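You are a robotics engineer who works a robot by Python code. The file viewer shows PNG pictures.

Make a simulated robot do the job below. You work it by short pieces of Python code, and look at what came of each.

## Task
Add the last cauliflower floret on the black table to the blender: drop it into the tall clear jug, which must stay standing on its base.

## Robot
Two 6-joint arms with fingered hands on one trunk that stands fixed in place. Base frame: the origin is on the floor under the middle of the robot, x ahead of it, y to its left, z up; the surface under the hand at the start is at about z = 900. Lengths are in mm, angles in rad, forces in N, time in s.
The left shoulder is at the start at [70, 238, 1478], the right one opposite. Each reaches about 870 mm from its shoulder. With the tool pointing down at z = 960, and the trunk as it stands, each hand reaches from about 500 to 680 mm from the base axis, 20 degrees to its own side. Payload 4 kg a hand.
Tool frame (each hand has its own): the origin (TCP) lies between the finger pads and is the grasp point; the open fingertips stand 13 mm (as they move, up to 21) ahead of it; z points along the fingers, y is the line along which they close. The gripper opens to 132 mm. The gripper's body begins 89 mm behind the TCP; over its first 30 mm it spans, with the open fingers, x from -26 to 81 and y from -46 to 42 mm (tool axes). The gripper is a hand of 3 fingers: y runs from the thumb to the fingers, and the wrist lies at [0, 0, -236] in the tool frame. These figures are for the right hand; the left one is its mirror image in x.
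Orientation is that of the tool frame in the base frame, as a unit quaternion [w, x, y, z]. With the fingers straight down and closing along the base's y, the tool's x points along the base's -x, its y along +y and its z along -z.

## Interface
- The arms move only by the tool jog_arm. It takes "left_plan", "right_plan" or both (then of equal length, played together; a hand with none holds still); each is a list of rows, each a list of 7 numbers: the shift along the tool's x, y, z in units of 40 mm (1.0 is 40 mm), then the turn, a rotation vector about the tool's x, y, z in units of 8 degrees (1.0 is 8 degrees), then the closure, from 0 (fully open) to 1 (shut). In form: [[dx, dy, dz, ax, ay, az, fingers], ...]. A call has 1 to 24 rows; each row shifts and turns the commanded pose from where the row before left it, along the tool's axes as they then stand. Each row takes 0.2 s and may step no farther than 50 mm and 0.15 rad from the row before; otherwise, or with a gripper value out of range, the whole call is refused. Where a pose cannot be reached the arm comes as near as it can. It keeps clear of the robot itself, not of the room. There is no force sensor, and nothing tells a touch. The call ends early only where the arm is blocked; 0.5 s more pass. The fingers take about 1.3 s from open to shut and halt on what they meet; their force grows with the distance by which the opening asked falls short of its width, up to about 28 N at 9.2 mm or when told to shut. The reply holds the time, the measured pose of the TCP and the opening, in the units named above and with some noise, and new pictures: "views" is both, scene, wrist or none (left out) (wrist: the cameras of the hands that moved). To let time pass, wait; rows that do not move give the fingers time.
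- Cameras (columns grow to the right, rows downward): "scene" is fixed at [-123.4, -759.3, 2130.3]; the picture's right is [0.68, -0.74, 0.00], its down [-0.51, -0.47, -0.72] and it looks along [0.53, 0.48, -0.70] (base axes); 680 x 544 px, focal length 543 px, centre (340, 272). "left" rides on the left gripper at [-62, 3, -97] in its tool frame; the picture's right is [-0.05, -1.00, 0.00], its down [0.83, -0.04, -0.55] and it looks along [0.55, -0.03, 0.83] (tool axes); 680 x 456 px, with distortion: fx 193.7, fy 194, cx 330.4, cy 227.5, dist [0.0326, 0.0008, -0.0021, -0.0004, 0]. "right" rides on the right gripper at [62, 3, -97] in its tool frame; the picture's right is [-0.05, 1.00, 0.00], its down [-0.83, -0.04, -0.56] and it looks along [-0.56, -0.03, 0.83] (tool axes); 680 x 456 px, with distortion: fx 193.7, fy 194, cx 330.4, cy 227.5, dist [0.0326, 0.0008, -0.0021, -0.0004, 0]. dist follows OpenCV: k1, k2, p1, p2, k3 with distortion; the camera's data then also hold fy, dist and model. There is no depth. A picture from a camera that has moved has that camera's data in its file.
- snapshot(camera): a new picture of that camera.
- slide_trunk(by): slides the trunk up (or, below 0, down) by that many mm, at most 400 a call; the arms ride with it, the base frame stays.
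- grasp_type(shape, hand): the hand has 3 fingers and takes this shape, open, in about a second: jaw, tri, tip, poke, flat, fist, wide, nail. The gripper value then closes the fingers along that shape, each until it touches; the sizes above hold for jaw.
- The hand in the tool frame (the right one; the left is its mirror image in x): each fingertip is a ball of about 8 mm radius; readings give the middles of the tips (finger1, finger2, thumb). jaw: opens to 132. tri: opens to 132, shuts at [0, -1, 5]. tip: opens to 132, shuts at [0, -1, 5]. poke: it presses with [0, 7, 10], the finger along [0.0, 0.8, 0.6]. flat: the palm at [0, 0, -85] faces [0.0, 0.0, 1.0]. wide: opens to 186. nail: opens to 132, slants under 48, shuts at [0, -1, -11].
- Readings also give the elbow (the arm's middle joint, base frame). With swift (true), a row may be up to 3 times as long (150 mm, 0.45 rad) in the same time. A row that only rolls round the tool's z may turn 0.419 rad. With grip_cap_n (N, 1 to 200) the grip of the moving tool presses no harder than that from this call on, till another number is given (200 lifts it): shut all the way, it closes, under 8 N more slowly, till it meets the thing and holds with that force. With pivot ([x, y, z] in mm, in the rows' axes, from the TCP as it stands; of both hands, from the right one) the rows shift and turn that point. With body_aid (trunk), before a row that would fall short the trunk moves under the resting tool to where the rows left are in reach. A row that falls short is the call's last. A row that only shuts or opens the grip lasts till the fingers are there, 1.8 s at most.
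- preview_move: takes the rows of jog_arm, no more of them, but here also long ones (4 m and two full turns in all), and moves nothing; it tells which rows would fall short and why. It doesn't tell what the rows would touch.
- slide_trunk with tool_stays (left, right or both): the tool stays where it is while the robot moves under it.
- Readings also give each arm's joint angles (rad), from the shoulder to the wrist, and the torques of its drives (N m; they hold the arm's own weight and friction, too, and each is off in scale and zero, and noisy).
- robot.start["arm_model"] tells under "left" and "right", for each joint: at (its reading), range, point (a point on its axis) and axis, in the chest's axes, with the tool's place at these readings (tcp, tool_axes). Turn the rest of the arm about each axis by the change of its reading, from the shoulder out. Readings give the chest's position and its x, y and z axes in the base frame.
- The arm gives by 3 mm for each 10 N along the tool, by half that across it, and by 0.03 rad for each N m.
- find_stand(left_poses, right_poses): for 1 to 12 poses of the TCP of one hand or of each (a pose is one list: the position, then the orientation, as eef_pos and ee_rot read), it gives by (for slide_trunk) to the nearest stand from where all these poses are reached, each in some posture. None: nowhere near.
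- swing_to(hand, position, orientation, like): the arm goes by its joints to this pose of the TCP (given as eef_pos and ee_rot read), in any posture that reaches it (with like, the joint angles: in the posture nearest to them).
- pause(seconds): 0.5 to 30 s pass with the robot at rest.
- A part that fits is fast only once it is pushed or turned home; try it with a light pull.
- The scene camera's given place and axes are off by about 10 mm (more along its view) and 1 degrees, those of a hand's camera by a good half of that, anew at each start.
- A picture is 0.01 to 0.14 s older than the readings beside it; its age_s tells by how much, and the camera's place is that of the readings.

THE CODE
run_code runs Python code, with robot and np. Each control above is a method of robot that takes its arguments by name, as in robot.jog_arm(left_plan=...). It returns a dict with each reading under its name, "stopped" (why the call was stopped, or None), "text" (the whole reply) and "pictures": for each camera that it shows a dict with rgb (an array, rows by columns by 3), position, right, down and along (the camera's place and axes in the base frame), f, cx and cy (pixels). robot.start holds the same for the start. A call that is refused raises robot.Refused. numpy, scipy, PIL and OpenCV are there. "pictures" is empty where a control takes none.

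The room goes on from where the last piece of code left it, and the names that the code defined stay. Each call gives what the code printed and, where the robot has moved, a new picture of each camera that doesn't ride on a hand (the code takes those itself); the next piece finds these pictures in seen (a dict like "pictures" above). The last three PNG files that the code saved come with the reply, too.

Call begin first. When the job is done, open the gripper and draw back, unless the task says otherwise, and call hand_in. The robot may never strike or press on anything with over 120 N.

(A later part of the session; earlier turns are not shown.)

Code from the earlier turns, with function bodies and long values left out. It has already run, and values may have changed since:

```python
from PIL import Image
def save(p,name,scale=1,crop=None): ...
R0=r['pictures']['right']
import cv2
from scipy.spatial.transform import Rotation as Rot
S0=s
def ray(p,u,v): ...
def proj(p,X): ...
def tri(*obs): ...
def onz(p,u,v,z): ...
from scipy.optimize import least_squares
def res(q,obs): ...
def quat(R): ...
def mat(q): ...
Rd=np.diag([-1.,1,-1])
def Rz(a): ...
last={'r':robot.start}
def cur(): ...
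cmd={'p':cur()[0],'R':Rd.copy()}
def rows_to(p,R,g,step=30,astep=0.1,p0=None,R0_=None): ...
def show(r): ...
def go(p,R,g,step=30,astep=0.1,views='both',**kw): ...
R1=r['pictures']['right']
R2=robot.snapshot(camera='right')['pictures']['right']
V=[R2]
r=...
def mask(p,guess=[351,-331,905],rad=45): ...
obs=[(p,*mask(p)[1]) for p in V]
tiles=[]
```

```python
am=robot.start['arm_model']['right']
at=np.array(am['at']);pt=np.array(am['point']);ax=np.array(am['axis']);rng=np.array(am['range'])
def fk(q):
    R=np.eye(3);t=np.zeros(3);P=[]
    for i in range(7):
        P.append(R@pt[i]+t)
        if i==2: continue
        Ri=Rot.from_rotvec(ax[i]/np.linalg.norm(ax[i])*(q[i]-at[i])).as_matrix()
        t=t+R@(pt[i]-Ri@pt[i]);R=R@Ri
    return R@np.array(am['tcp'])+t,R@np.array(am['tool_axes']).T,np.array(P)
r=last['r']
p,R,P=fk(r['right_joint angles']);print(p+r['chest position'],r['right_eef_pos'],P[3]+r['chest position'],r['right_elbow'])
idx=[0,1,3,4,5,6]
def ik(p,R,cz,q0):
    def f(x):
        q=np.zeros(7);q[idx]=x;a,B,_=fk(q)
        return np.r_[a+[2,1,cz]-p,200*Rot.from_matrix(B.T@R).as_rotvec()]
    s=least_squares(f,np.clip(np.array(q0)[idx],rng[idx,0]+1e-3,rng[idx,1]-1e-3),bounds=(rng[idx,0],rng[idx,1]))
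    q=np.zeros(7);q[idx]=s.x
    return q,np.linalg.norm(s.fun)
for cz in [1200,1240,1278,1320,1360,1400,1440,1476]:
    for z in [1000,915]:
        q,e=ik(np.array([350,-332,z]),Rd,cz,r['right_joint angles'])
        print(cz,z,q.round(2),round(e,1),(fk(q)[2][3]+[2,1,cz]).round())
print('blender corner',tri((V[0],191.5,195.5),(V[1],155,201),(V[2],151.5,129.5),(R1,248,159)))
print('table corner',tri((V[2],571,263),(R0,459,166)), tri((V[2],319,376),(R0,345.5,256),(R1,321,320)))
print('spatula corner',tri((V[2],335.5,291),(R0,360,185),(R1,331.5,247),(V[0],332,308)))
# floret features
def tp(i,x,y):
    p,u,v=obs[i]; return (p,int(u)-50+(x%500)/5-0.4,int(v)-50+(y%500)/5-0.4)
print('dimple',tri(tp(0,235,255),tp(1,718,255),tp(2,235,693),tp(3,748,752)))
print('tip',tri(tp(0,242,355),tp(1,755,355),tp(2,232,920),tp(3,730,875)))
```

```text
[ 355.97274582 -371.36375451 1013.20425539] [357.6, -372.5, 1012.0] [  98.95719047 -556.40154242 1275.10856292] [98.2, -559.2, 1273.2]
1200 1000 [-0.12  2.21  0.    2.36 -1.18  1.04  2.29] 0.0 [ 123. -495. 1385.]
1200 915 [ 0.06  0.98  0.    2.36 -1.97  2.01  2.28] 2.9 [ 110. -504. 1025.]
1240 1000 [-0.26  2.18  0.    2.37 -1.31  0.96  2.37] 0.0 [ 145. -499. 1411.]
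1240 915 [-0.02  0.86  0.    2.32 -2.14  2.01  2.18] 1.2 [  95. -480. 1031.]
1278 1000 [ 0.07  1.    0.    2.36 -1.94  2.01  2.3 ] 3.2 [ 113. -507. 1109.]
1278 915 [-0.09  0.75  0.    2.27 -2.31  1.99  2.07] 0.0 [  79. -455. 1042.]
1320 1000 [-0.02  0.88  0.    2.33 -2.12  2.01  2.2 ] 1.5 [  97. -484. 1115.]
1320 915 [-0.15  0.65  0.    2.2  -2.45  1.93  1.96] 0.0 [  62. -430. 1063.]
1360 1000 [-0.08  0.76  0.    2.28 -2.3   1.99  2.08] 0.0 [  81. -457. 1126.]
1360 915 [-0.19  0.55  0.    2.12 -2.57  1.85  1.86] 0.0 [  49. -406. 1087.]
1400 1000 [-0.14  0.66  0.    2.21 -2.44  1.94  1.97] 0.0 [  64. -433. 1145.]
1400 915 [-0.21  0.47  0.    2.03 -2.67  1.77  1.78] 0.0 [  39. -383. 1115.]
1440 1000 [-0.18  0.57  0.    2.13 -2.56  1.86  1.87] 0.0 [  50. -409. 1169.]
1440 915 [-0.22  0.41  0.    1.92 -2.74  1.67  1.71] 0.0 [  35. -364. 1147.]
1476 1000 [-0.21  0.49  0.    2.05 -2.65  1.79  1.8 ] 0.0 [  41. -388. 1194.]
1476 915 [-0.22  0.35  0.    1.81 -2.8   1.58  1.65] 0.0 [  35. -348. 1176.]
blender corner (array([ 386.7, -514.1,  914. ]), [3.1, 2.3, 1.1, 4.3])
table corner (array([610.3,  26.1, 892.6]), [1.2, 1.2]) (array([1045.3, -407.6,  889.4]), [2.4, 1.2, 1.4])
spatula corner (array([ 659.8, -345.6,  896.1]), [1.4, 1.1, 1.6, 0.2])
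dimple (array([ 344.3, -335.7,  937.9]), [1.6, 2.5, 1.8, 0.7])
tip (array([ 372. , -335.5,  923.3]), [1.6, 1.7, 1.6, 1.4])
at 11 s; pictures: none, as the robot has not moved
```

```python
def sim(way,q0,R=Rd,step=25,pr=True):
    q=np.array(q0,float)
    for a,b in zip(way[:-1],way[1:]):
        a=np.array(a,float);b=np.array(b,float)
        n=max(1,int(np.ceil(np.abs(b-a).max()/step)))
        for i in range(1,n+1):
            w=a+(b-a)*i/n
            qn,e=ik(w[:3],R,w[3],q)
            if pr: print(w.round(),qn.round(2),'err',round(e,1),'dq',np.abs(qn-q).max().round(2),(fk(qn)[2][3]+[2,1,w[3]]).round())
            q=qn
    return q
q0=last['r']['right_joint angles']
qg=sim([[357,-372,1012,1278],[357,-372,1012,1476],[350,-332,1000,1476],[350,-332,915,1476]],q0,step=35)
print()
sim([[350,-332,915,1476],[350,-332,1050,1476],[400,-400,1150,1476],[420,-420,1440,1476],[437,-676,1440,1476],[437,-676,1370,1476]],qg,step=35)
```

```text
[ 357. -372. 1012. 1311.] [-0.08  1.28  0.    2.27 -1.85  1.7   2.24] err 0.0 dq 0.3 [  93. -544. 1216.]
[ 357. -372. 1012. 1344.] [-0.12  1.14  0.    2.24 -1.99  1.74  2.18] err 0.0 dq 0.14 [  84. -528. 1207.]
[ 357. -372. 1012. 1377.] [-0.15  1.01  0.    2.2  -2.12  1.76  2.1 ] err 0.0 dq 0.14 [  74. -508. 1203.]
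[ 357. -372. 1012. 1410.] [-0.18  0.89  0.    2.15 -2.25  1.76  2.02] err 0.0 dq 0.13 [  64. -486. 1206.]
[ 357. -372. 1012. 1443.] [-0.2   0.78  0.    2.08 -2.36  1.75  1.93] err 0.0 dq 0.11 [  55. -463. 1215.]
[ 357. -372. 1012. 1476.] [-0.21  0.69  0.    2.01 -2.46  1.71  1.85] err 0.0 dq 0.1 [  48. -440. 1228.]
[ 354. -352. 1006. 1476.] [-0.21  0.59  0.    2.03 -2.55  1.75  1.83] err 0.0 dq 0.1 [  45. -416. 1210.]
[ 350. -332. 1000. 1476.] [-0.21  0.49  0.    2.05 -2.65  1.79  1.8 ] err 0.0 dq 0.1 [  41. -388. 1194.]
[ 350. -332.  972. 1476.] [-0.22  0.44  0.    1.98 -2.71  1.72  1.74] err 0.0 dq 0.07 [  37. -374. 1187.]
[ 350. -332.  943. 1476.] [-0.22  0.39  0.    1.9  -2.76  1.65  1.7 ] err 0.0 dq 0.08 [  34. -360. 1181.]
[ 350. -332.  915. 1476.] [-0.22  0.35  0.    1.81 -2.8   1.58  1.65] err 0.0 dq 0.09 [  35. -348. 1176.]

[ 350. -332.  949. 1476.] [-0.22  0.4   0.    1.91 -2.75  1.67  1.7 ] err 0.0 dq 0.1 [  35. -363. 1182.]
[ 350. -332.  982. 1476.] [-0.22  0.46  0.    2.01 -2.69  1.75  1.76] err 0.0 dq 0.09 [  38. -379. 1189.]
[ 350. -332. 1016. 1476.] [-0.2   0.52  0.    2.09 -2.61  1.82  1.83] err 0.0 dq 0.08 [  45. -397. 1198.]
[ 350. -332. 1050. 1476.] [-0.17  0.6   0.    2.16 -2.52  1.89  1.91] err 0.0 dq 0.09 [  54. -417. 1210.]
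[ 367. -355. 1083. 1476.] [-0.1   0.75  0.    2.15 -2.35  1.89  1.97] err 0.0 dq 0.17 [  77. -454. 1239.]
[ 383. -377. 1117. 1476.] [-0.02  0.87  0.    2.11 -2.2   1.89  2.  ] err 0.0 dq 0.15 [  96. -482. 1270.]
[ 400. -400. 1150. 1476.] [ 0.07  0.96  0.    2.06 -2.09  1.91  1.99] err 0.0 dq 0.11 [ 113. -499. 1295.]
[ 402. -402. 1182. 1476.] [ 0.14  1.01  0.    2.07 -2.01  1.96  2.03] err 0.0 dq 0.08 [ 123. -508. 1312.]
[ 404. -404. 1214. 1476.] [ 0.22  1.05  0.    2.08 -1.94  2.01  2.05] err 0.6 dq 0.08 [ 134. -515. 1326.]
[ 407. -407. 1247. 1476.] [ 0.27  1.12  0.    2.08 -1.83  2.01  2.08] err 4.8 dq 0.1 [ 136. -526. 1350.]
[ 409. -409. 1279. 1476.] [ 0.33  1.19  0.    2.08 -1.74  2.01  2.1 ] err 9.8 dq 0.09 [ 138. -534. 1373.]
[ 411. -411. 1311. 1476.] [ 0.4   1.25  0.    2.07 -1.66  2.01  2.11] err 15.9 dq 0.08 [ 137. -541. 1394.]
[ 413. -413. 1343. 1476.] [ 0.46  1.3   0.    2.06 -1.58  2.01  2.12] err 23.3 dq 0.08 [ 135. -546. 1414.]
[ 416. -416. 1376. 1476.] [ 0.53  1.35  0.    2.04 -1.51  2.01  2.12] err 32.1 dq 0.07 [ 131. -550. 1431.]
[ 418. -418. 1408. 1476.] [ 0.59  1.39  0.    2.02 -1.46  2.01  2.11] err 42.1 dq 0.06 [ 126. -552. 1446.]
[ 420. -420. 1440. 1476.] [ 0.65  1.43  0.    2.   -1.41  2.01  2.1 ] err 53.6 dq 0.06 [ 121. -554. 1458.]
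[ 422. -452. 1440. 1476.] [ 0.63  1.47  0.    1.93 -1.44  2.01  2.  ] err 48.8 dq 0.1 [ 114. -556. 1467.]
[ 424. -484. 1440. 1476.] [ 0.61  1.49  0.    1.85 -1.47  2.01  1.9 ] err 45.4 dq 0.1 [ 109. -557. 1473.]
[ 426. -516. 1440. 1476.] [ 0.6   1.51  0.    1.77 -1.52  2.01  1.8 ] err 43.6 dq 0.1 [ 106. -557. 1477.]
[ 428. -548. 1440. 1476.] [ 0.6   1.52  0.    1.69 -1.57  2.01  1.7 ] err 43.5 dq 0.1 [ 105. -557. 1479.]
[ 431. -580. 1440. 1476.] [ 0.6   1.51  0.    1.61 -1.63  2.01  1.6 ] err 45.0 dq 0.1 [ 105. -557. 1478.]
[ 433. -612. 1440. 1476.] [ 0.62  1.49  0.    1.52 -1.7   2.01  1.5 ] err 48.1 dq 0.1 [ 109. -557. 1474.]
[ 435. -644. 1440. 1476.] [ 0.66  1.46  0.    1.44 -1.79  2.01  1.4 ] err 52.5 dq 0.1 [ 114. -556. 1468.]
[ 437. -676. 1440. 1476.] [ 0.72  1.42  0.    1.35 -1.91  2.01  1.29] err 57.8 dq 0.12 [ 124. -554. 1460.]
[ 437. -676. 1405. 1476.] [ 0.7   1.37  0.    1.32 -1.96  2.01  1.27] err 45.2 dq 0.05 [ 134. -551. 1447.]
[ 437. -676. 1370. 1476.] [ 0.68  1.31  0.    1.28 -2.02  2.01  1.24] err 33.4 dq 0.06 [ 145. -547. 1432.]
at 11 s; pictures: none, as the robot has not moved
```

```python
qu=[-0.199,2.159,0,2.37,-1.286,1.016,2.349]
Rg=Rz(-5)@Rd
qg=sim([[350,-332,1052,1278],[350,-332,1080,1278],[350,-332,970,1130],[350,-332,915,1110]],qu,R=Rg,step=60)
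print()
sim([[350,-332,915,1110],[350,-332,980,1110],[350,-332,1346,1476],[400,-430,1450,1476],[437,-676,1450,1476],[437,-676,1350,1476]],qg,R=Rg,step=60)
# joint-space path for the swing
qa=np.array(last['r']['right_joint angles']);qb,_=ik(np.array([350,-332,1080]),Rg,1278,qu)
for t in np.linspace(0,1,6):
    p,R,P=fk(qa+(qb-qa)*t);print((p+[2,1,1278]).round(),R[:,2].round(2))
import matplotlib; matplotlib.use('Agg'); import matplotlib.pyplot as plt
plt.figure(figsize=(7,7))
for p in V:
    cs,_=cv2.findContours(mask(p)[0],cv2.RETR_EXTERNAL,cv2.CHAIN_APPROX_NONE)
    X=np.array([onz(p,float(u),float(v),920) for u,v in cs[0][:,0]])
    plt.plot(X[:,0],X[:,1])
plt.axis('equal');plt.grid();plt.savefig('o.png')
```

```text
[ 350. -332. 1080. 1278.] [-0.12  2.21  0.    2.36 -1.17  1.05  2.38] err 0.0 dq 0.11 [ 122. -495. 1464.]
[ 350. -332. 1043. 1229.] [-0.08  2.23  0.    2.35 -1.13  1.06  2.35] err 0.0 dq 0.05 [ 116. -491. 1421.]
[ 350. -332. 1007. 1179.] [-0.05  2.25  0.    2.34 -1.08  1.08  2.32] err 0.0 dq 0.05 [ 109. -487. 1379.]
[ 350. -332.  970. 1130.] [-0.02  2.27  0.    2.33 -1.03  1.1   2.29] err 0.0 dq 0.05 [ 103. -482. 1337.]
[ 350. -332.  915. 1110.] [-0.11  2.21  0.    2.36 -1.16  1.05  2.37] err 0.0 dq 0.13 [ 120. -494. 1298.]

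[ 350. -332.  948. 1110.] [-0.02  2.27  0.    2.33 -1.04  1.09  2.3 ] err 0.0 dq 0.12 [ 104. -483. 1316.]
[ 350. -332.  980. 1110.] [ 0.05  2.34  0.    2.3  -0.92  1.13  2.22] err 0.0 dq 0.13 [  89. -467. 1335.]
[ 350. -332. 1032. 1162.] [ 0.05  2.34  0.    2.3  -0.92  1.13  2.22] err 0.0 dq 0.0 [  89. -467. 1387.]
[ 350. -332. 1085. 1215.] [ 0.05  2.34  0.    2.3  -0.92  1.13  2.22] err 0.0 dq 0.0 [  89. -467. 1440.]
[ 350. -332. 1137. 1267.] [ 0.05  2.34  0.    2.3  -0.92  1.13  2.22] err 0.0 dq 0.0 [  89. -467. 1492.]
[ 350. -332. 1189. 1319.] [ 0.05  2.34  0.    2.3  -0.92  1.13  2.22] err 0.0 dq 0.0 [  89. -467. 1544.]
[ 350. -332. 1241. 1371.] [ 0.05  2.34  0.    2.3  -0.92  1.13  2.22] err 0.0 dq 0.0 [  89. -467. 1596.]
[ 350. -332. 1294. 1424.] [ 0.05  2.34  0.    2.3  -0.92  1.13  2.22] err 0.0 dq 0.0 [  89. -467. 1649.]
[ 350. -332. 1346. 1476.] [ 0.05  2.34  0.    2.3  -0.92  1.13  2.22] err 0.0 dq 0.0 [  89. -467. 1701.]
[ 375. -381. 1398. 1476.] [ 0.1   2.29  0.    2.08 -0.88  1.33  2.05] err 0.0 dq 0.22 [  78. -478. 1690.]
[ 400. -430. 1450. 1476.] [ 0.06  2.34  0.    1.83 -0.8   1.46  1.84] err 0.0 dq 0.26 [  86. -466. 1702.]
[ 407. -479. 1450. 1476.] [ 0.04  2.25  0.    1.7  -0.89  1.54  1.76] err 0.0 dq 0.13 [  91. -487. 1678.]
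[ 415. -528. 1450. 1476.] [-0.    2.2   0.    1.54 -0.94  1.59  1.63] err 0.0 dq 0.16 [ 100. -497. 1664.]
[ 422. -578. 1450. 1476.] [-0.09  2.19  0.    1.35 -0.95  1.6   1.48] err 0.0 dq 0.19 [ 117. -499. 1658.]
[ 430. -627. 1450. 1476.] [-0.24  2.21  0.    1.12 -0.9   1.61  1.3 ] err 0.0 dq 0.23 [ 143. -495. 1655.]
[ 437. -676. 1450. 1476.] [-0.47  2.25  0.    0.8  -0.77  1.64  1.08] err 0.0 dq 0.33 [ 186. -487. 1642.]
[ 437. -676. 1400. 1476.] [-0.43  2.17  0.    0.94 -0.85  1.54  1.15] err 0.0 dq 0.14 [ 172. -502. 1628.]
[ 437. -676. 1350. 1476.] [-0.44  2.1   0.    1.03 -0.91  1.44  1.19] err 0.0 dq 0.1 [ 166. -514. 1610.]
[ 357. -372. 1014.] [ 0.  0. -1.]
[ 356. -367. 1030.] [ 0.    0.01 -1.  ]
[ 355. -360. 1044.] [ 0.    0.01 -1.  ]
[ 353. -352. 1058.] [ 0.    0.01 -1.  ]
[ 351. -342. 1070.] [-0.  0. -1.]
[ 350. -332. 1080.] [-0.  0. -1.]
Traceback (most recent call last):
  File "code10", line 11, in <module>
    import matplotlib; matplotlib.use('Agg'); import matplotlib.pyplot as plt
    ^^^^^^^^^^^^^^^^^
ModuleNotFoundError: No module named 'matplotlib'
at 11 s; pictures: none, as the robot has not moved
```

```python
img=np.full((800,800,3),255,np.uint8)
def px(X): return (int(400+(X[0]-350)*10),int(400-(X[1]+332)*10))
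for k in range(-4,5):
    cv2.line(img,(400+100*k,0),(400+100*k,800),(200,200,200) if k else (0,0,0),1);cv2.line(img,(0,400+100*k),(800,400+100*k),(200,200,200) if k else (0,0,0),1)
for p,c in zip(V,[(255,0,0),(0,160,0),(0,0,255),(200,0,200)]):
    cs,_=cv2.findContours(mask(p)[0],cv2.RETR_EXTERNAL,cv2.CHAIN_APPROX_NONE)
    X=np.array([px(onz(p,float(u),float(v),920)) for u,v in cs[0][:,0]],np.int32)
    cv2.polylines(img,[X],True,c,2)
Image.fromarray(img).save('o.png')
r=robot.swing_to(hand='right',position=[350,-332,1080],orientation=quat(Rg),like=[float(x) for x in qb]); last['r']=r; show(r)
```

```text
stopped None pos [349.3, -332.2, 1080.1] rot [0.0, 0.044, 0.999, -0.001] w 132.0 elbow [120.2, -495.4, 1459.7] 
 q [-0.096, 2.211, 0.0, 2.363, -1.159, 1.061, 2.37] tau [4.72, 7.97, -0.23, -3.2, 0.02, 0.14, 0.09] chest [1.7, 1.6, 1272.7] tips [[12.3, 74.3, 5.2], [-11.9, 74.5, 5.0], [0.3, -75.1, 3.9]]
at 13 s; pictures: scene, o.png
```

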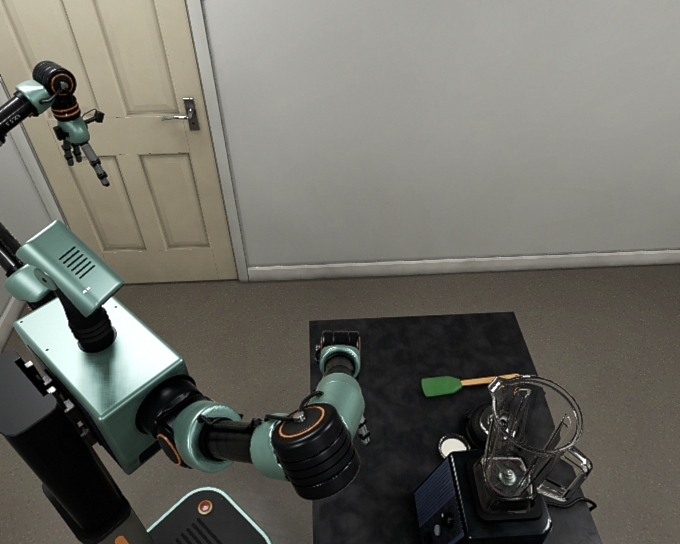

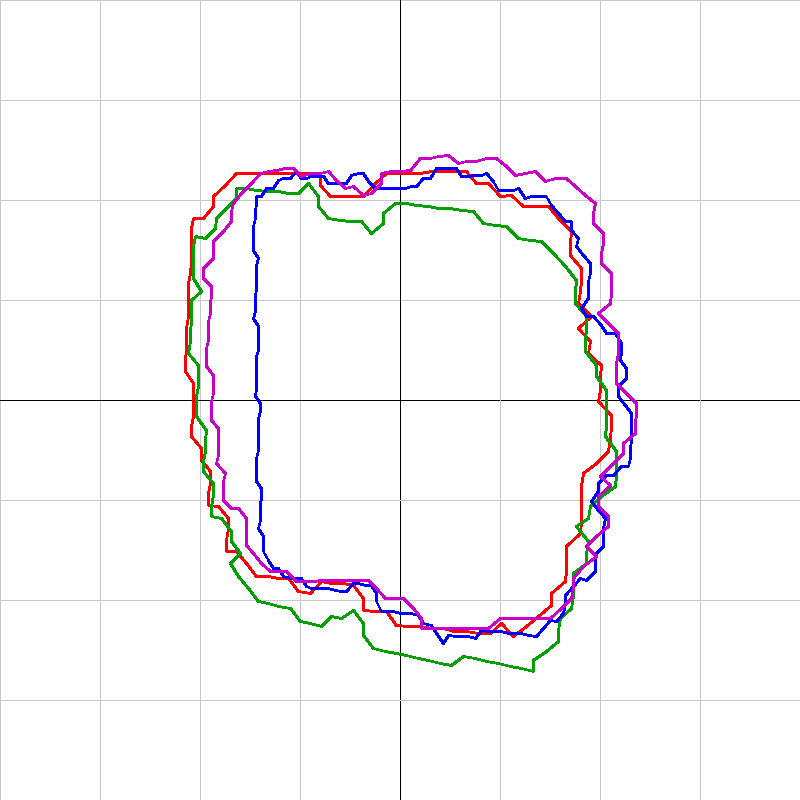

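```python
def go(p,R,g,step=30,astep=0.1,views='both',**kw):
    p0,Ra=cur()
    rows=rows_to(p,R,g,step,astep,p0,Ra)
    assert len(rows)<=24
    t=robot.preview_move(right_plan=rows)['text']
    if 'every row is in reach' not in t: raise RuntimeError(t)
    r=robot.jog_arm(right_plan=rows,views=views,**kw); last['r']=r
    show(r); return r
r=go([352,-332,1130],Rg,0)
r=robot.slide_trunk(by=-155); last['r']=r; show(r)
r=robot.jog_arm(right_plan=[[0,0,0,0,0,0,0.4]],views='both'); last['r']=r; show(r)
R3=robot.snapshot(camera='right')['pictures']['right']
save(R3,'r.png',2)
print(tri(*obs,(R3,*mask(R3)[1])), onz(R3,*mask(R3)[1],920))
```

```text
stopped None pos [352.2, -330.9, 1129.0] rot [-0.001, 0.043, 0.999, 0.0] w 132.0 elbow [96.3, -471.2, 1496.4] 
 q [0.014, 2.332, 0.0, 2.314, -0.949, 1.098, 2.239] tau [3.59, 7.67, -0.17, -4.67, -0.05, 0.13, 0.07] chest [1.3, -0.4, 1272.9] tips [[12.3, 74.3, 5.2], [-11.9, 74.5, 5.0], [0.3, -75.1, 3.9]]
stopped None pos [351.7, -331.1, 975.6] rot [0.0, 0.043, 0.999, -0.001] w 132.0 elbow [99.6, -472.9, 1337.6] 
 q [0.017, 2.327, 0.0, 2.316, -0.955, 1.103, 2.243] tau [3.83, 7.49, -0.22, -4.01, -0.05, -0.13, 0.11] chest [2.2, 0.1, 1118.4] tips [[12.3, 74.3, 5.2], [-11.9, 74.5, 5.0], [0.3, -75.1, 3.9]]
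stopped None pos [352.5, -331.5, 974.8] rot [-0.001, 0.043, 0.999, 0.0] w 78.3 elbow [95.8, -473.6, 1340.4] 
 q [0.016, 2.323, 0.0, 2.314, -0.956, 1.103, 2.243] tau [3.87, 8.08, -0.2, -4.27, 0.06, 0.01, 0.04] chest [2.4, 0.0, 1118.4] tips [[12.1, 46.8, 5.1], [-12.3, 46.9, 5.5], [-0.3, -49.2, 4.8]]
(array([ 349.7, -331.6,  920.3]), [1.6, 2.6, 2.0, 1.4, 0.4]) [ 350.1 -331.3  920. ]
at 18 s; pictures: scene, r.png
```

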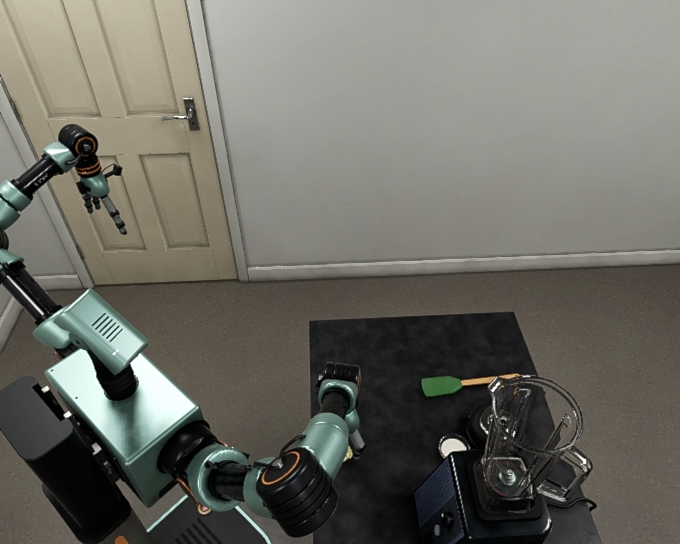

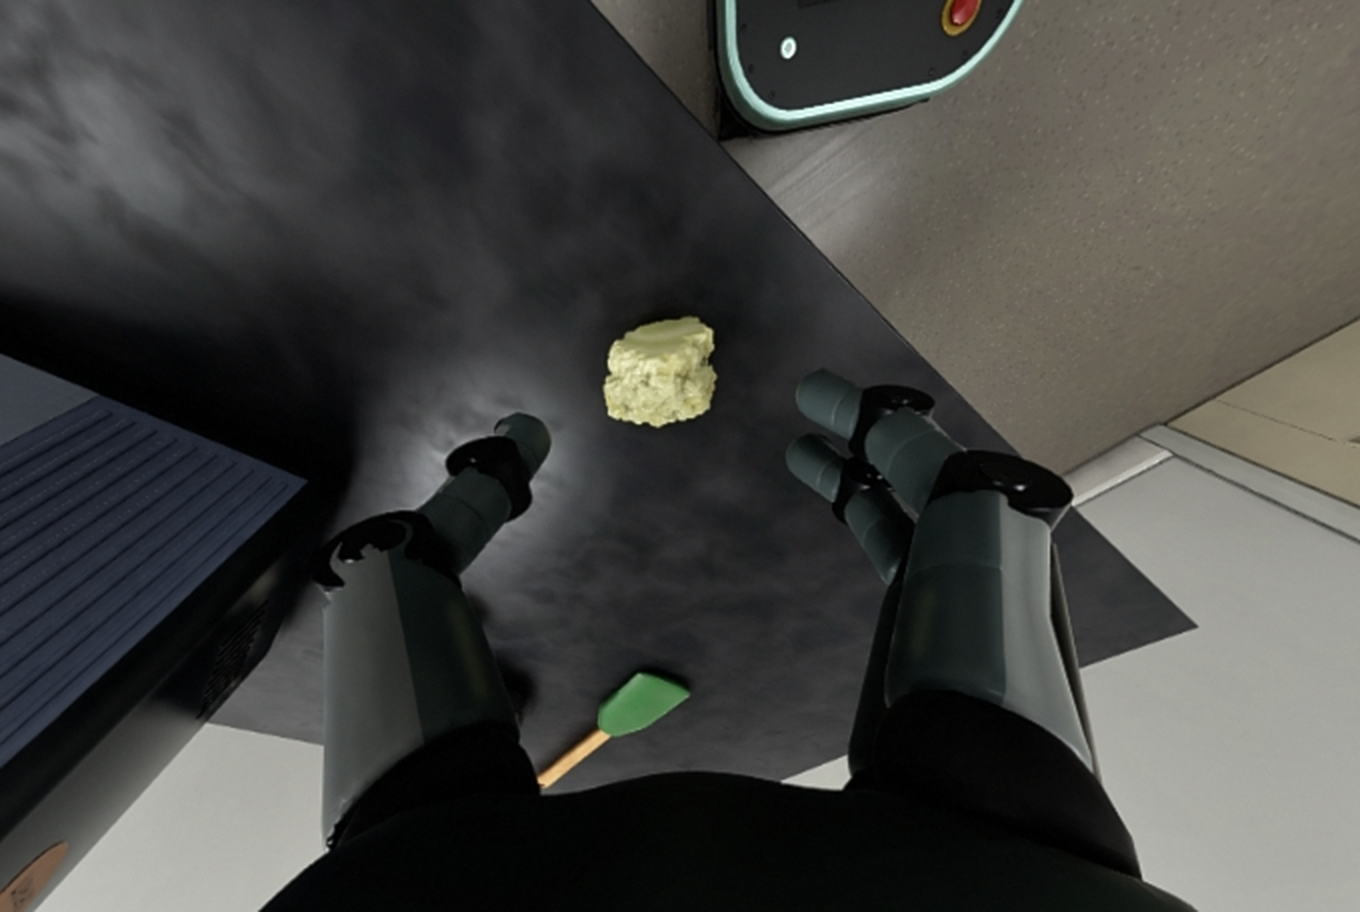

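```python
r=go([352,-331,922],Rg,0.4,step=12)
R4=robot.snapshot(camera='right')['pictures']['right']
save(R4,'r.png',4,(200,120,480,320))
p,R=cur(); tips=p+np.array(r['right_fingertips'])@R.T
print(tips, (proj(R4,tips)-[200,120])*4, onz(R4,*mask(R4)[1],920))
```

```text
stopped None pos [351.0, -329.8, 920.9] rot [0.001, 0.043, 0.999, 0.004] w 78.1 elbow [122.0, -492.3, 1307.6] 
 q [-0.113, 2.215, 0.0, 2.36, -1.166, 1.037, 2.372] tau [4.36, 8.53, -0.21, -3.19, 0.17, -0.01, 0.01] chest [1.1, 0.2, 1118.6] tips [[12.1, 46.8, 5.1], [-12.3, 46.9, 5.5], [-0.3, -49.2, 4.8]]
[[ 342.97765733 -282.09446676  916.15825805]
 [ 367.29689399 -284.08845266  915.79944253]
 [ 347.08299554 -378.80428577  915.70316902]] [[851.24331542 304.43834965]
 [822.5767684  442.98059537]
 [212.952221   407.72714811]] [ 351.  -333.2  920. ]
at 20 s; pictures: scene, r.png
```

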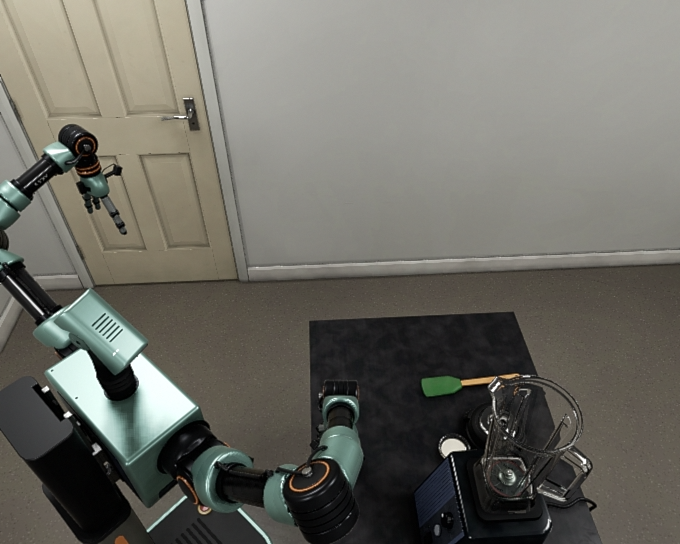

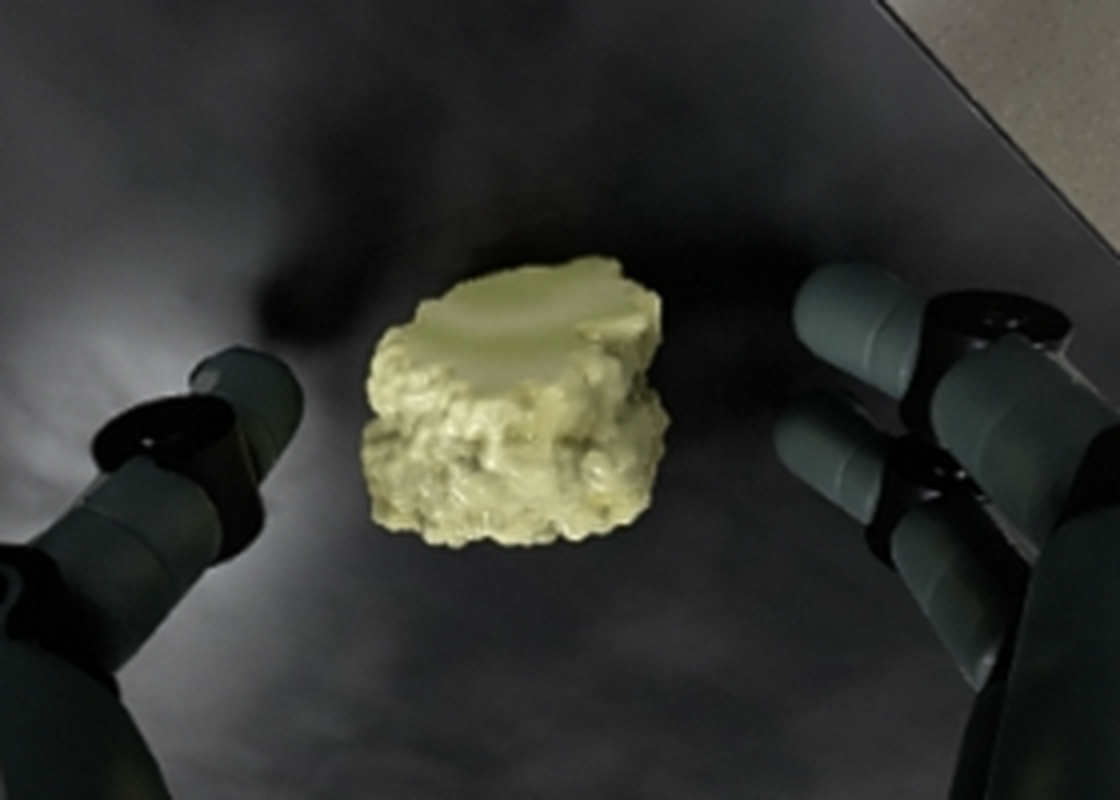

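```python
r=go([352.5,-333,921],Rg,0.4,step=12,views='none')
r=robot.jog_arm(right_plan=[[0,0,0,0,0,0,0.55]]*2,views='none',grip_cap_n=10)
r=robot.jog_arm(right_plan=[[0,0,0,0,0,0,1.0]],views='both',grip_cap_n=10); last['r']=r; show(r)
r=robot.pause(seconds=0.7); last['r']=r; show(r)
R5=robot.snapshot(camera='right')['pictures']['right']
save(R5,'r.png',4,(200,120,480,320))
```

```text
stopped None pos [353.2, -335.0, 922.0] rot [0.001, 0.043, 0.999, -0.003] w 78.1 elbow [121.3, -491.6, 1309.8] 
 q [-0.12, 2.229, 0.0, 2.353, -1.164, 1.035, 2.368] tau [5.11, 8.25, -0.23, -2.59, 0.01, 0.13, 0.08] chest [2.2, 0.1, 1118.6] tips [[12.1, 46.8, 5.1], [-12.3, 46.9, 5.5], [-0.3, -49.2, 4.8]]
stopped None pos [353.0, -334.9, 921.9] rot [0.001, 0.043, 0.999, -0.003] w 36.9 elbow [121.3, -491.6, 1309.8] 
 q [-0.12, 2.229, 0.0, 2.353, -1.164, 1.035, 2.368] tau [4.82, 8.4, -0.17, -3.0, 0.05, 0.03, 0.02] chest [2.1, 0.0, 1118.6] tips [[11.8, 29.2, 5.1], [-11.7, 22.2, 4.6], [0.4, -30.4, 3.3]]
stopped None pos [353.0, -334.9, 921.9] rot [0.001, 0.043, 0.999, -0.003] w 27.7 elbow [121.3, -491.6, 1309.8] 
 q [-0.12, 2.229, 0.0, 2.353, -1.164, 1.035, 2.368] tau [4.49, 8.56, -0.09, -2.89, 0.02, -0.04, 0.03] chest [2.1, 0.0, 1118.6] tips [[11.9, 24.4, 4.7], [-11.7, 10.6, 4.6], [0.0, -23.1, 2.5]]
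at 24 s; pictures: scene, r.png
```

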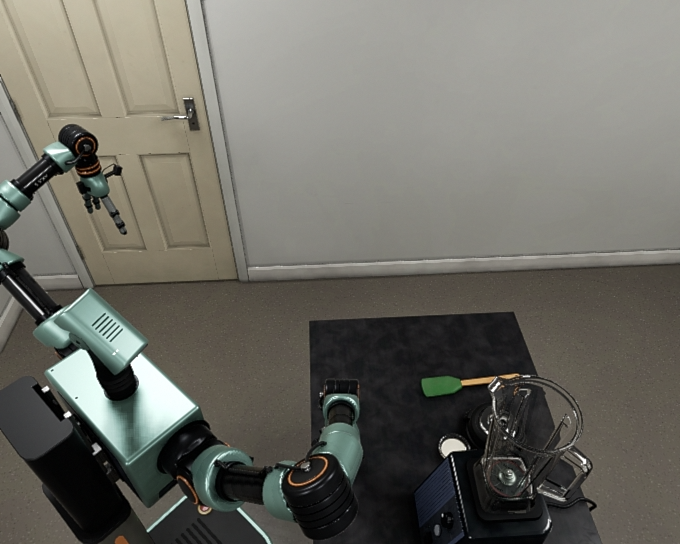

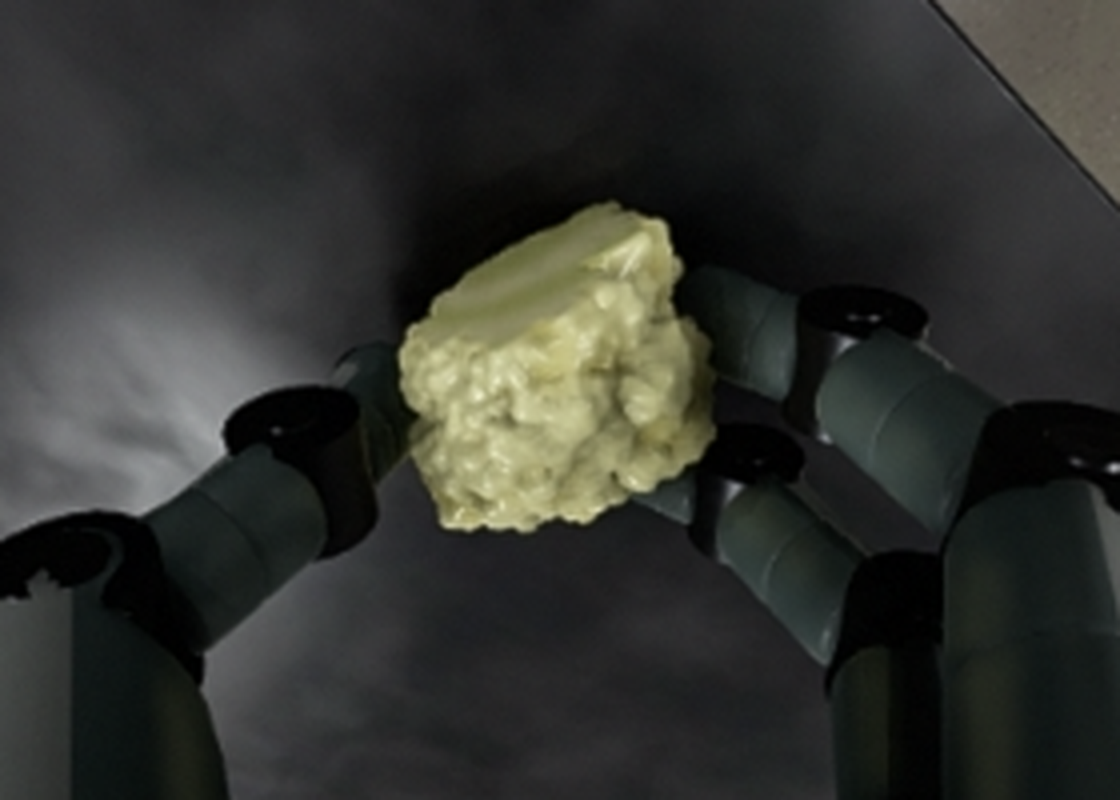

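```python
r=robot.pause(seconds=1.5); last['r']=r; print(r['right_gripper_width'],r['right_fingertips'])
r=robot.pause(seconds=1.5); last['r']=r; print(r['right_gripper_width'],r['right_fingertips'])
R6=robot.snapshot(camera='right')['pictures']['right']
save(R6,'r.png',4,(200,120,480,320))
L1=robot.snapshot(camera='left')['pictures']['left']
c=proj(L1,[352,-332,920])[0];print(c)
save(L1,'l.png',1.5)
```

```text
0.0 [[11.6, 5.6, 5.1], [-11.7, 4.2, 5.4], [0.3, -7.7, 4.4]]
0.0 [[12.2, 2.8, 4.2], [-11.9, 1.7, 4.3], [0.4, -5.1, 3.1]]
[860.5389628 128.4850257]
at 27 s; pictures: scene, r.png, l.png
```

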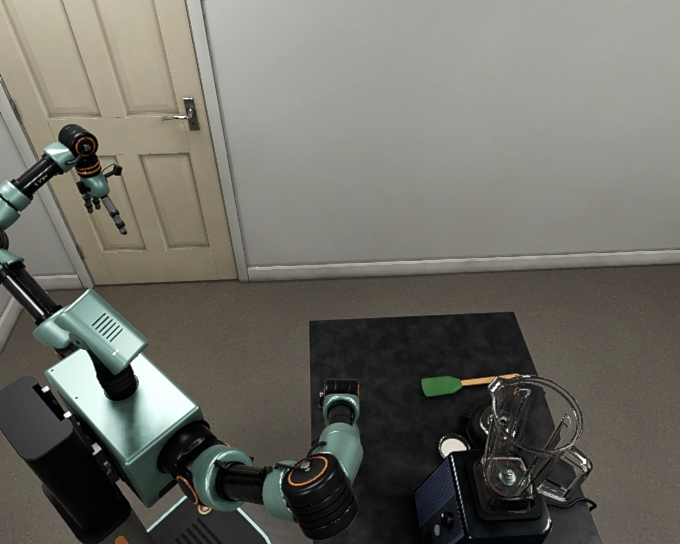

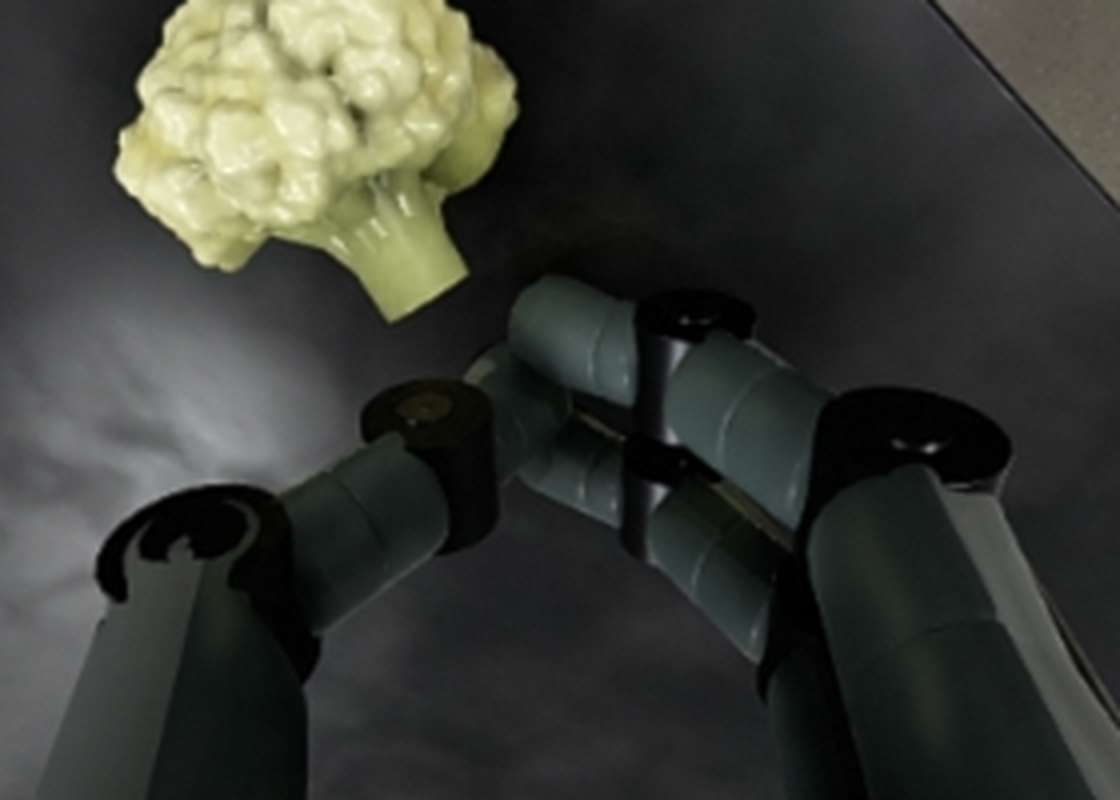

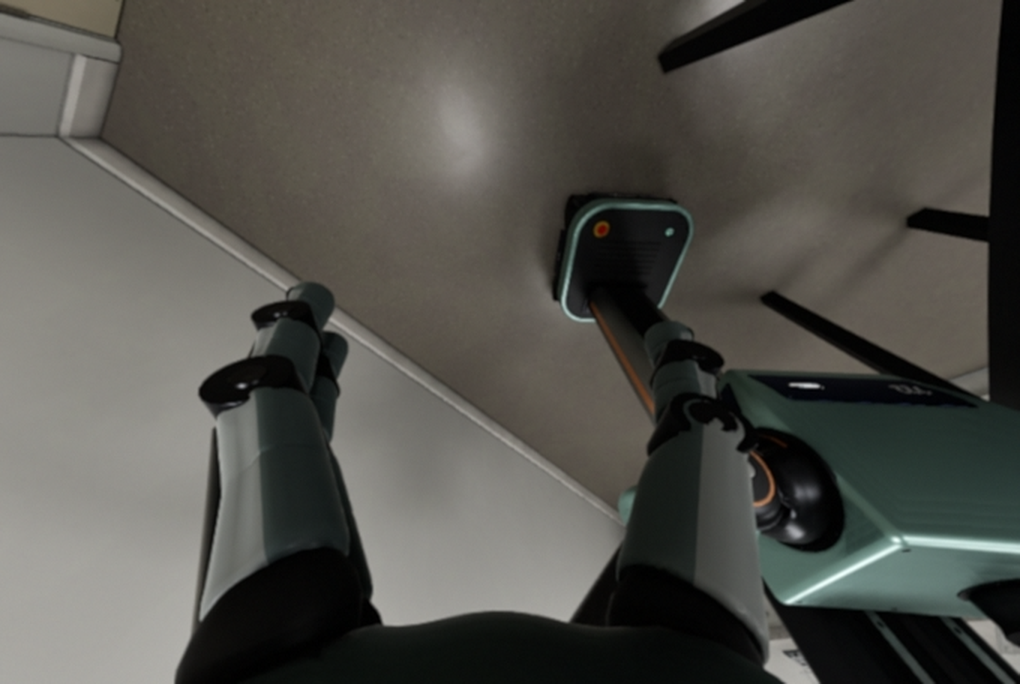

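```python
W=[R6]
r=go([353,-335,965],Rg,1.0,step=10,views='none')
W.append(robot.snapshot(camera='right')['pictures']['right'])
r=go([360,-350,1000],Rg,0.3,step=10,views='none')
W.append(robot.snapshot(camera='right')['pictures']['right'])
save(W[0],'w0.png',2);save(W[1],'w1.png',2);save(W[2],'w2.png',2)
ob=[(p,*mask(p,[312,-355,915])[1]) for p in W];print([o[1:] for o in ob],tri(*ob))
```

```text
stopped None pos [352.6, -333.5, 965.4] rot [-0.003, 0.042, 0.999, -0.001] w 0.0 elbow [101.8, -479.0, 1331.8] 
 q [-0.007, 2.29, 0.0, 2.316, -1.002, 1.107, 2.265] tau [4.32, 7.92, -0.02, -4.24, 0.17, 0.14, -0.01] chest [1.9, 0.3, 1118.6] tips [[12.2, 2.8, 4.2], [-11.9, 1.7, 4.3], [0.4, -5.1, 3.1]]
stopped None pos [361.4, -350.0, 999.8] rot [0.0, 0.048, 0.999, 0.003] w 91.0 elbow [83.8, -480.4, 1325.9] 
 q [0.075, 2.269, 0.0, 2.236, -0.944, 1.222, 2.19] tau [3.56, 9.07, -0.11, -4.39, 0.04, -0.07, 0.1] chest [2.0, 0.3, 1118.6] tips [[11.6, 53.6, 5.6], [-12.0, 54.3, 6.5], [-0.5, -55.1, 4.2]]
[(np.float64(278.7477447925209), np.float64(148.69263572248647)), (np.float64(293.78692352597784), np.float64(137.13572679509633)), (np.float64(316.6252909231963), np.float64(116.15128006206362))] (array([ 311.3, -355.7,  905.4]), [0.7, 0.1, 0.7])
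at 29 s; pictures: scene, w0.png, w1.png, w2.png
```

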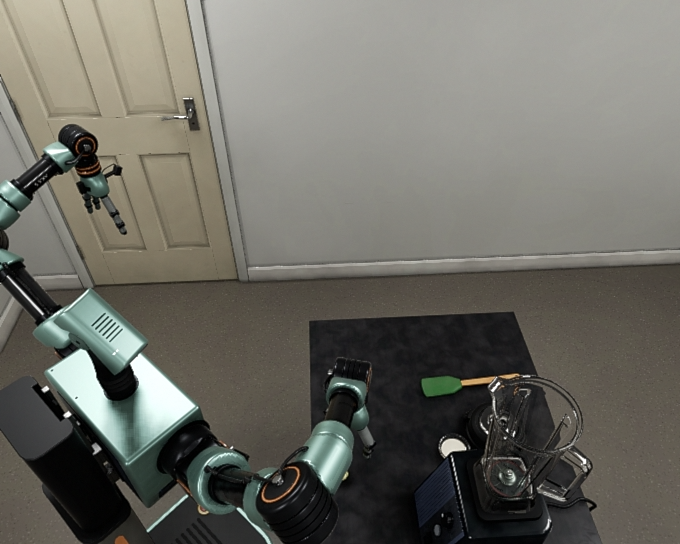

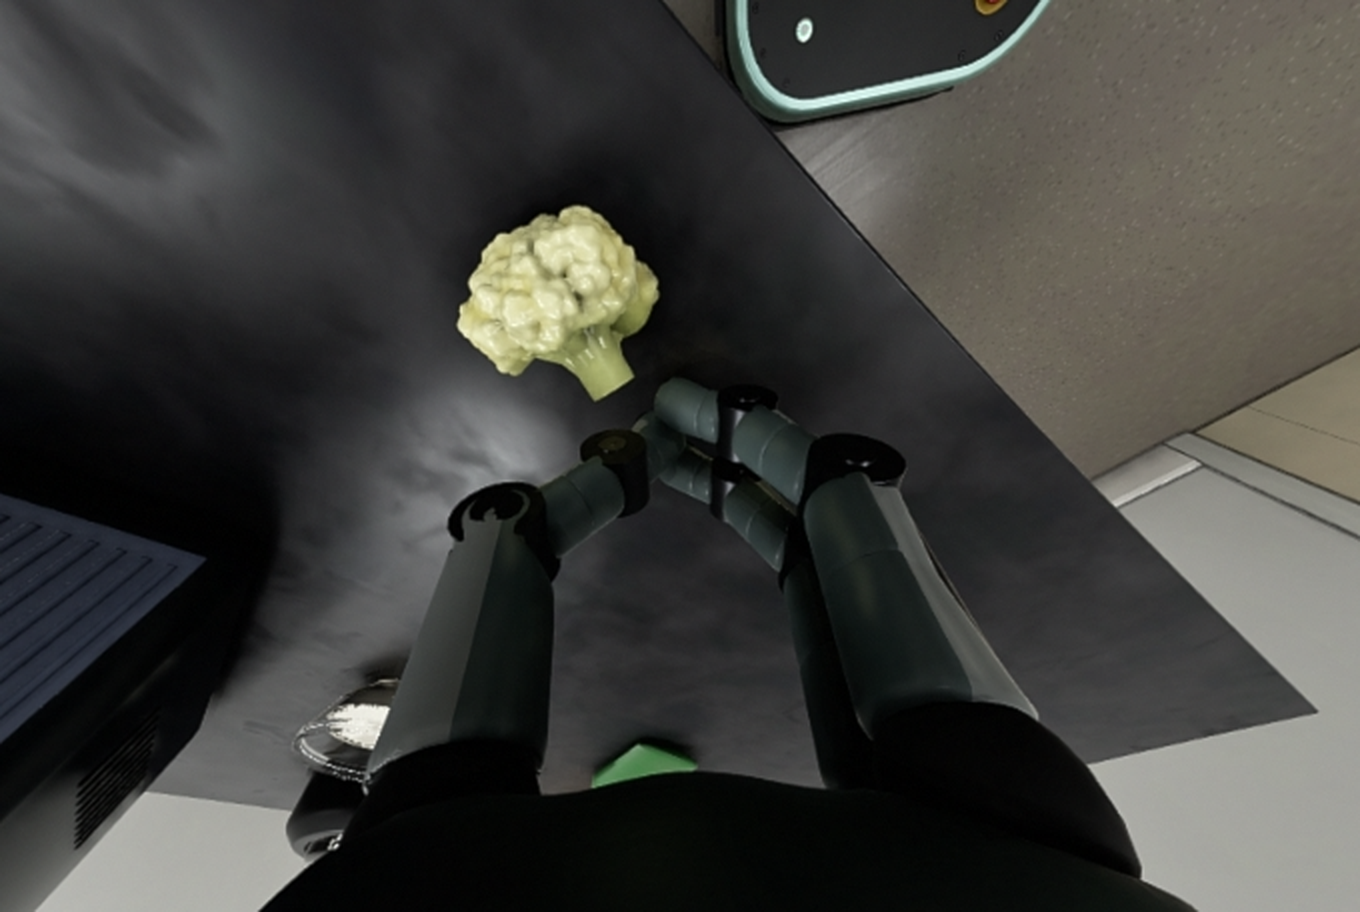

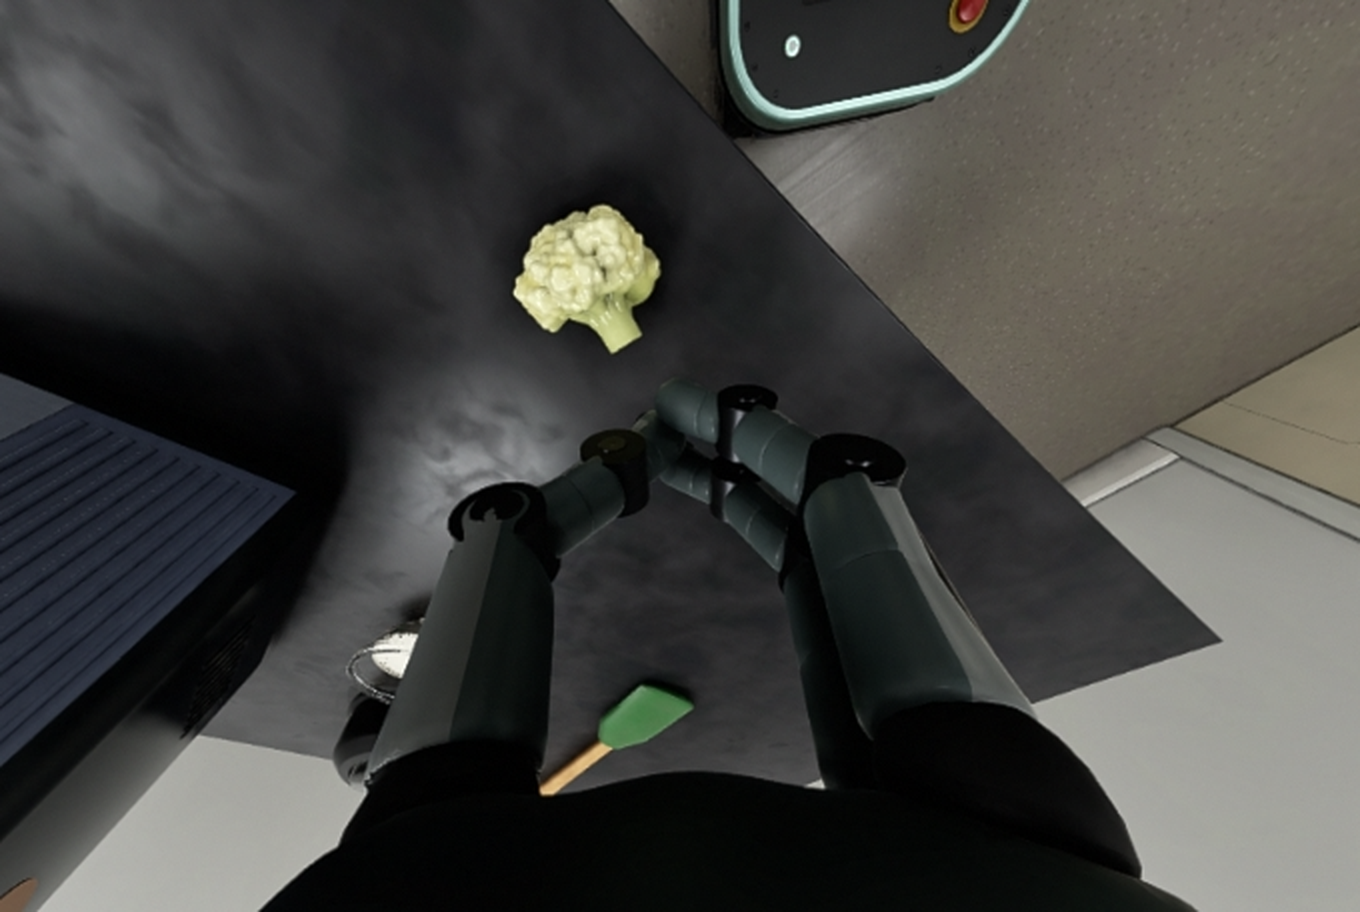

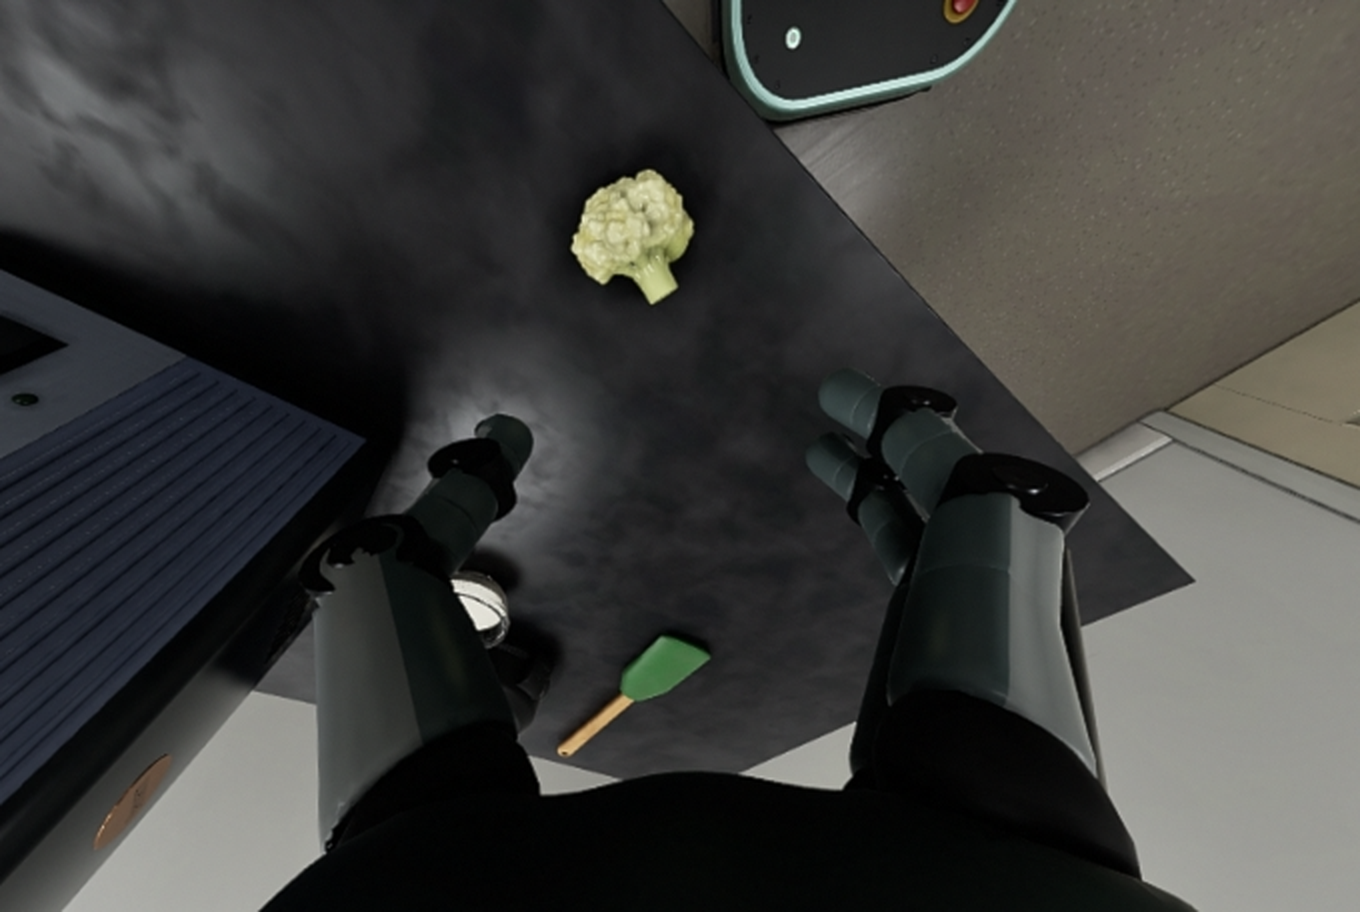

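```python
q0=last['r']['right_joint angles']
for cz in [980,1020,1060,1100,1118]:
    for z in [980,910]:
        q,e=ik(np.array([308,-356,z]),Rz(20)@Rd,cz,q0)
        print(cz,z,q.round(2),round(e,1),(fk(q)[2][3]+[2,1,cz]).round())
for p in [[330,-400,1000],[315,-365,1000],[400,-340,980]]:
    print(p,robot.preview_move(right_plan=rows_to(p,Rg,0.3,20,0.1,*cur()))['text'].split('\n')[0])
```

```text
980 980 [ 0.39  2.39  0.    2.15 -0.69  1.53  1.61] 0.0 [   8. -457. 1207.]
980 910 [ 0.41  2.02  0.    2.3  -0.97  1.6   1.87] 0.0 [  42. -526. 1119.]
1020 980 [ 0.4   2.21  0.    2.24 -0.84  1.54  1.75] 0.0 [  23. -495. 1207.]
1020 910 [ 0.48  1.57  0.    2.37 -1.21  1.91  2.08] 2.6 [  96. -558. 1034.]
1060 980 [ 0.42  1.93  0.    2.32 -1.03  1.65  1.92] 0.0 [  51. -537. 1176.]
1060 910 [ 0.33  1.57  0.    2.4  -1.31  1.84  2.08] 10.7 [  98. -558. 1070.]
1100 980 [ 0.45  1.57  0.    2.38 -1.24  1.89  2.08] 4.9 [  97. -558. 1113.]
1100 910 [ 0.18  1.57  0.    2.43 -1.43  1.75  2.09] 15.6 [  99. -558. 1106.]
1118 980 [ 0.38  1.57  0.    2.39 -1.28  1.86  2.08] 8.6 [  98. -558. 1130.]
1118 910 [ 0.11  1.57  0.    2.43 -1.48  1.71  2.09] 16.8 [ 100. -558. 1122.]
[330, -400, 1000] right hand would fall short: row 3 (row 3: the arm can't take that pose from this posture; short by 21.0 mm and 0.0 rad; the last pose is in reach with the trunk moved by -50.0 mm; with body_aid the robot looks for a place from which the rows are in reach)
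[315, -365, 1000] right hand would fall short: row 3 (row 3: the arm can't take that pose from this posture; short by 11.0 mm and 0.0 rad; the last pose is in reach with the trunk moved by -50.0 mm; with body_aid the robot looks for a place from which the rows are in reach)
[400, -340, 980] every row is in reach
at 29 s; pictures: scene
```

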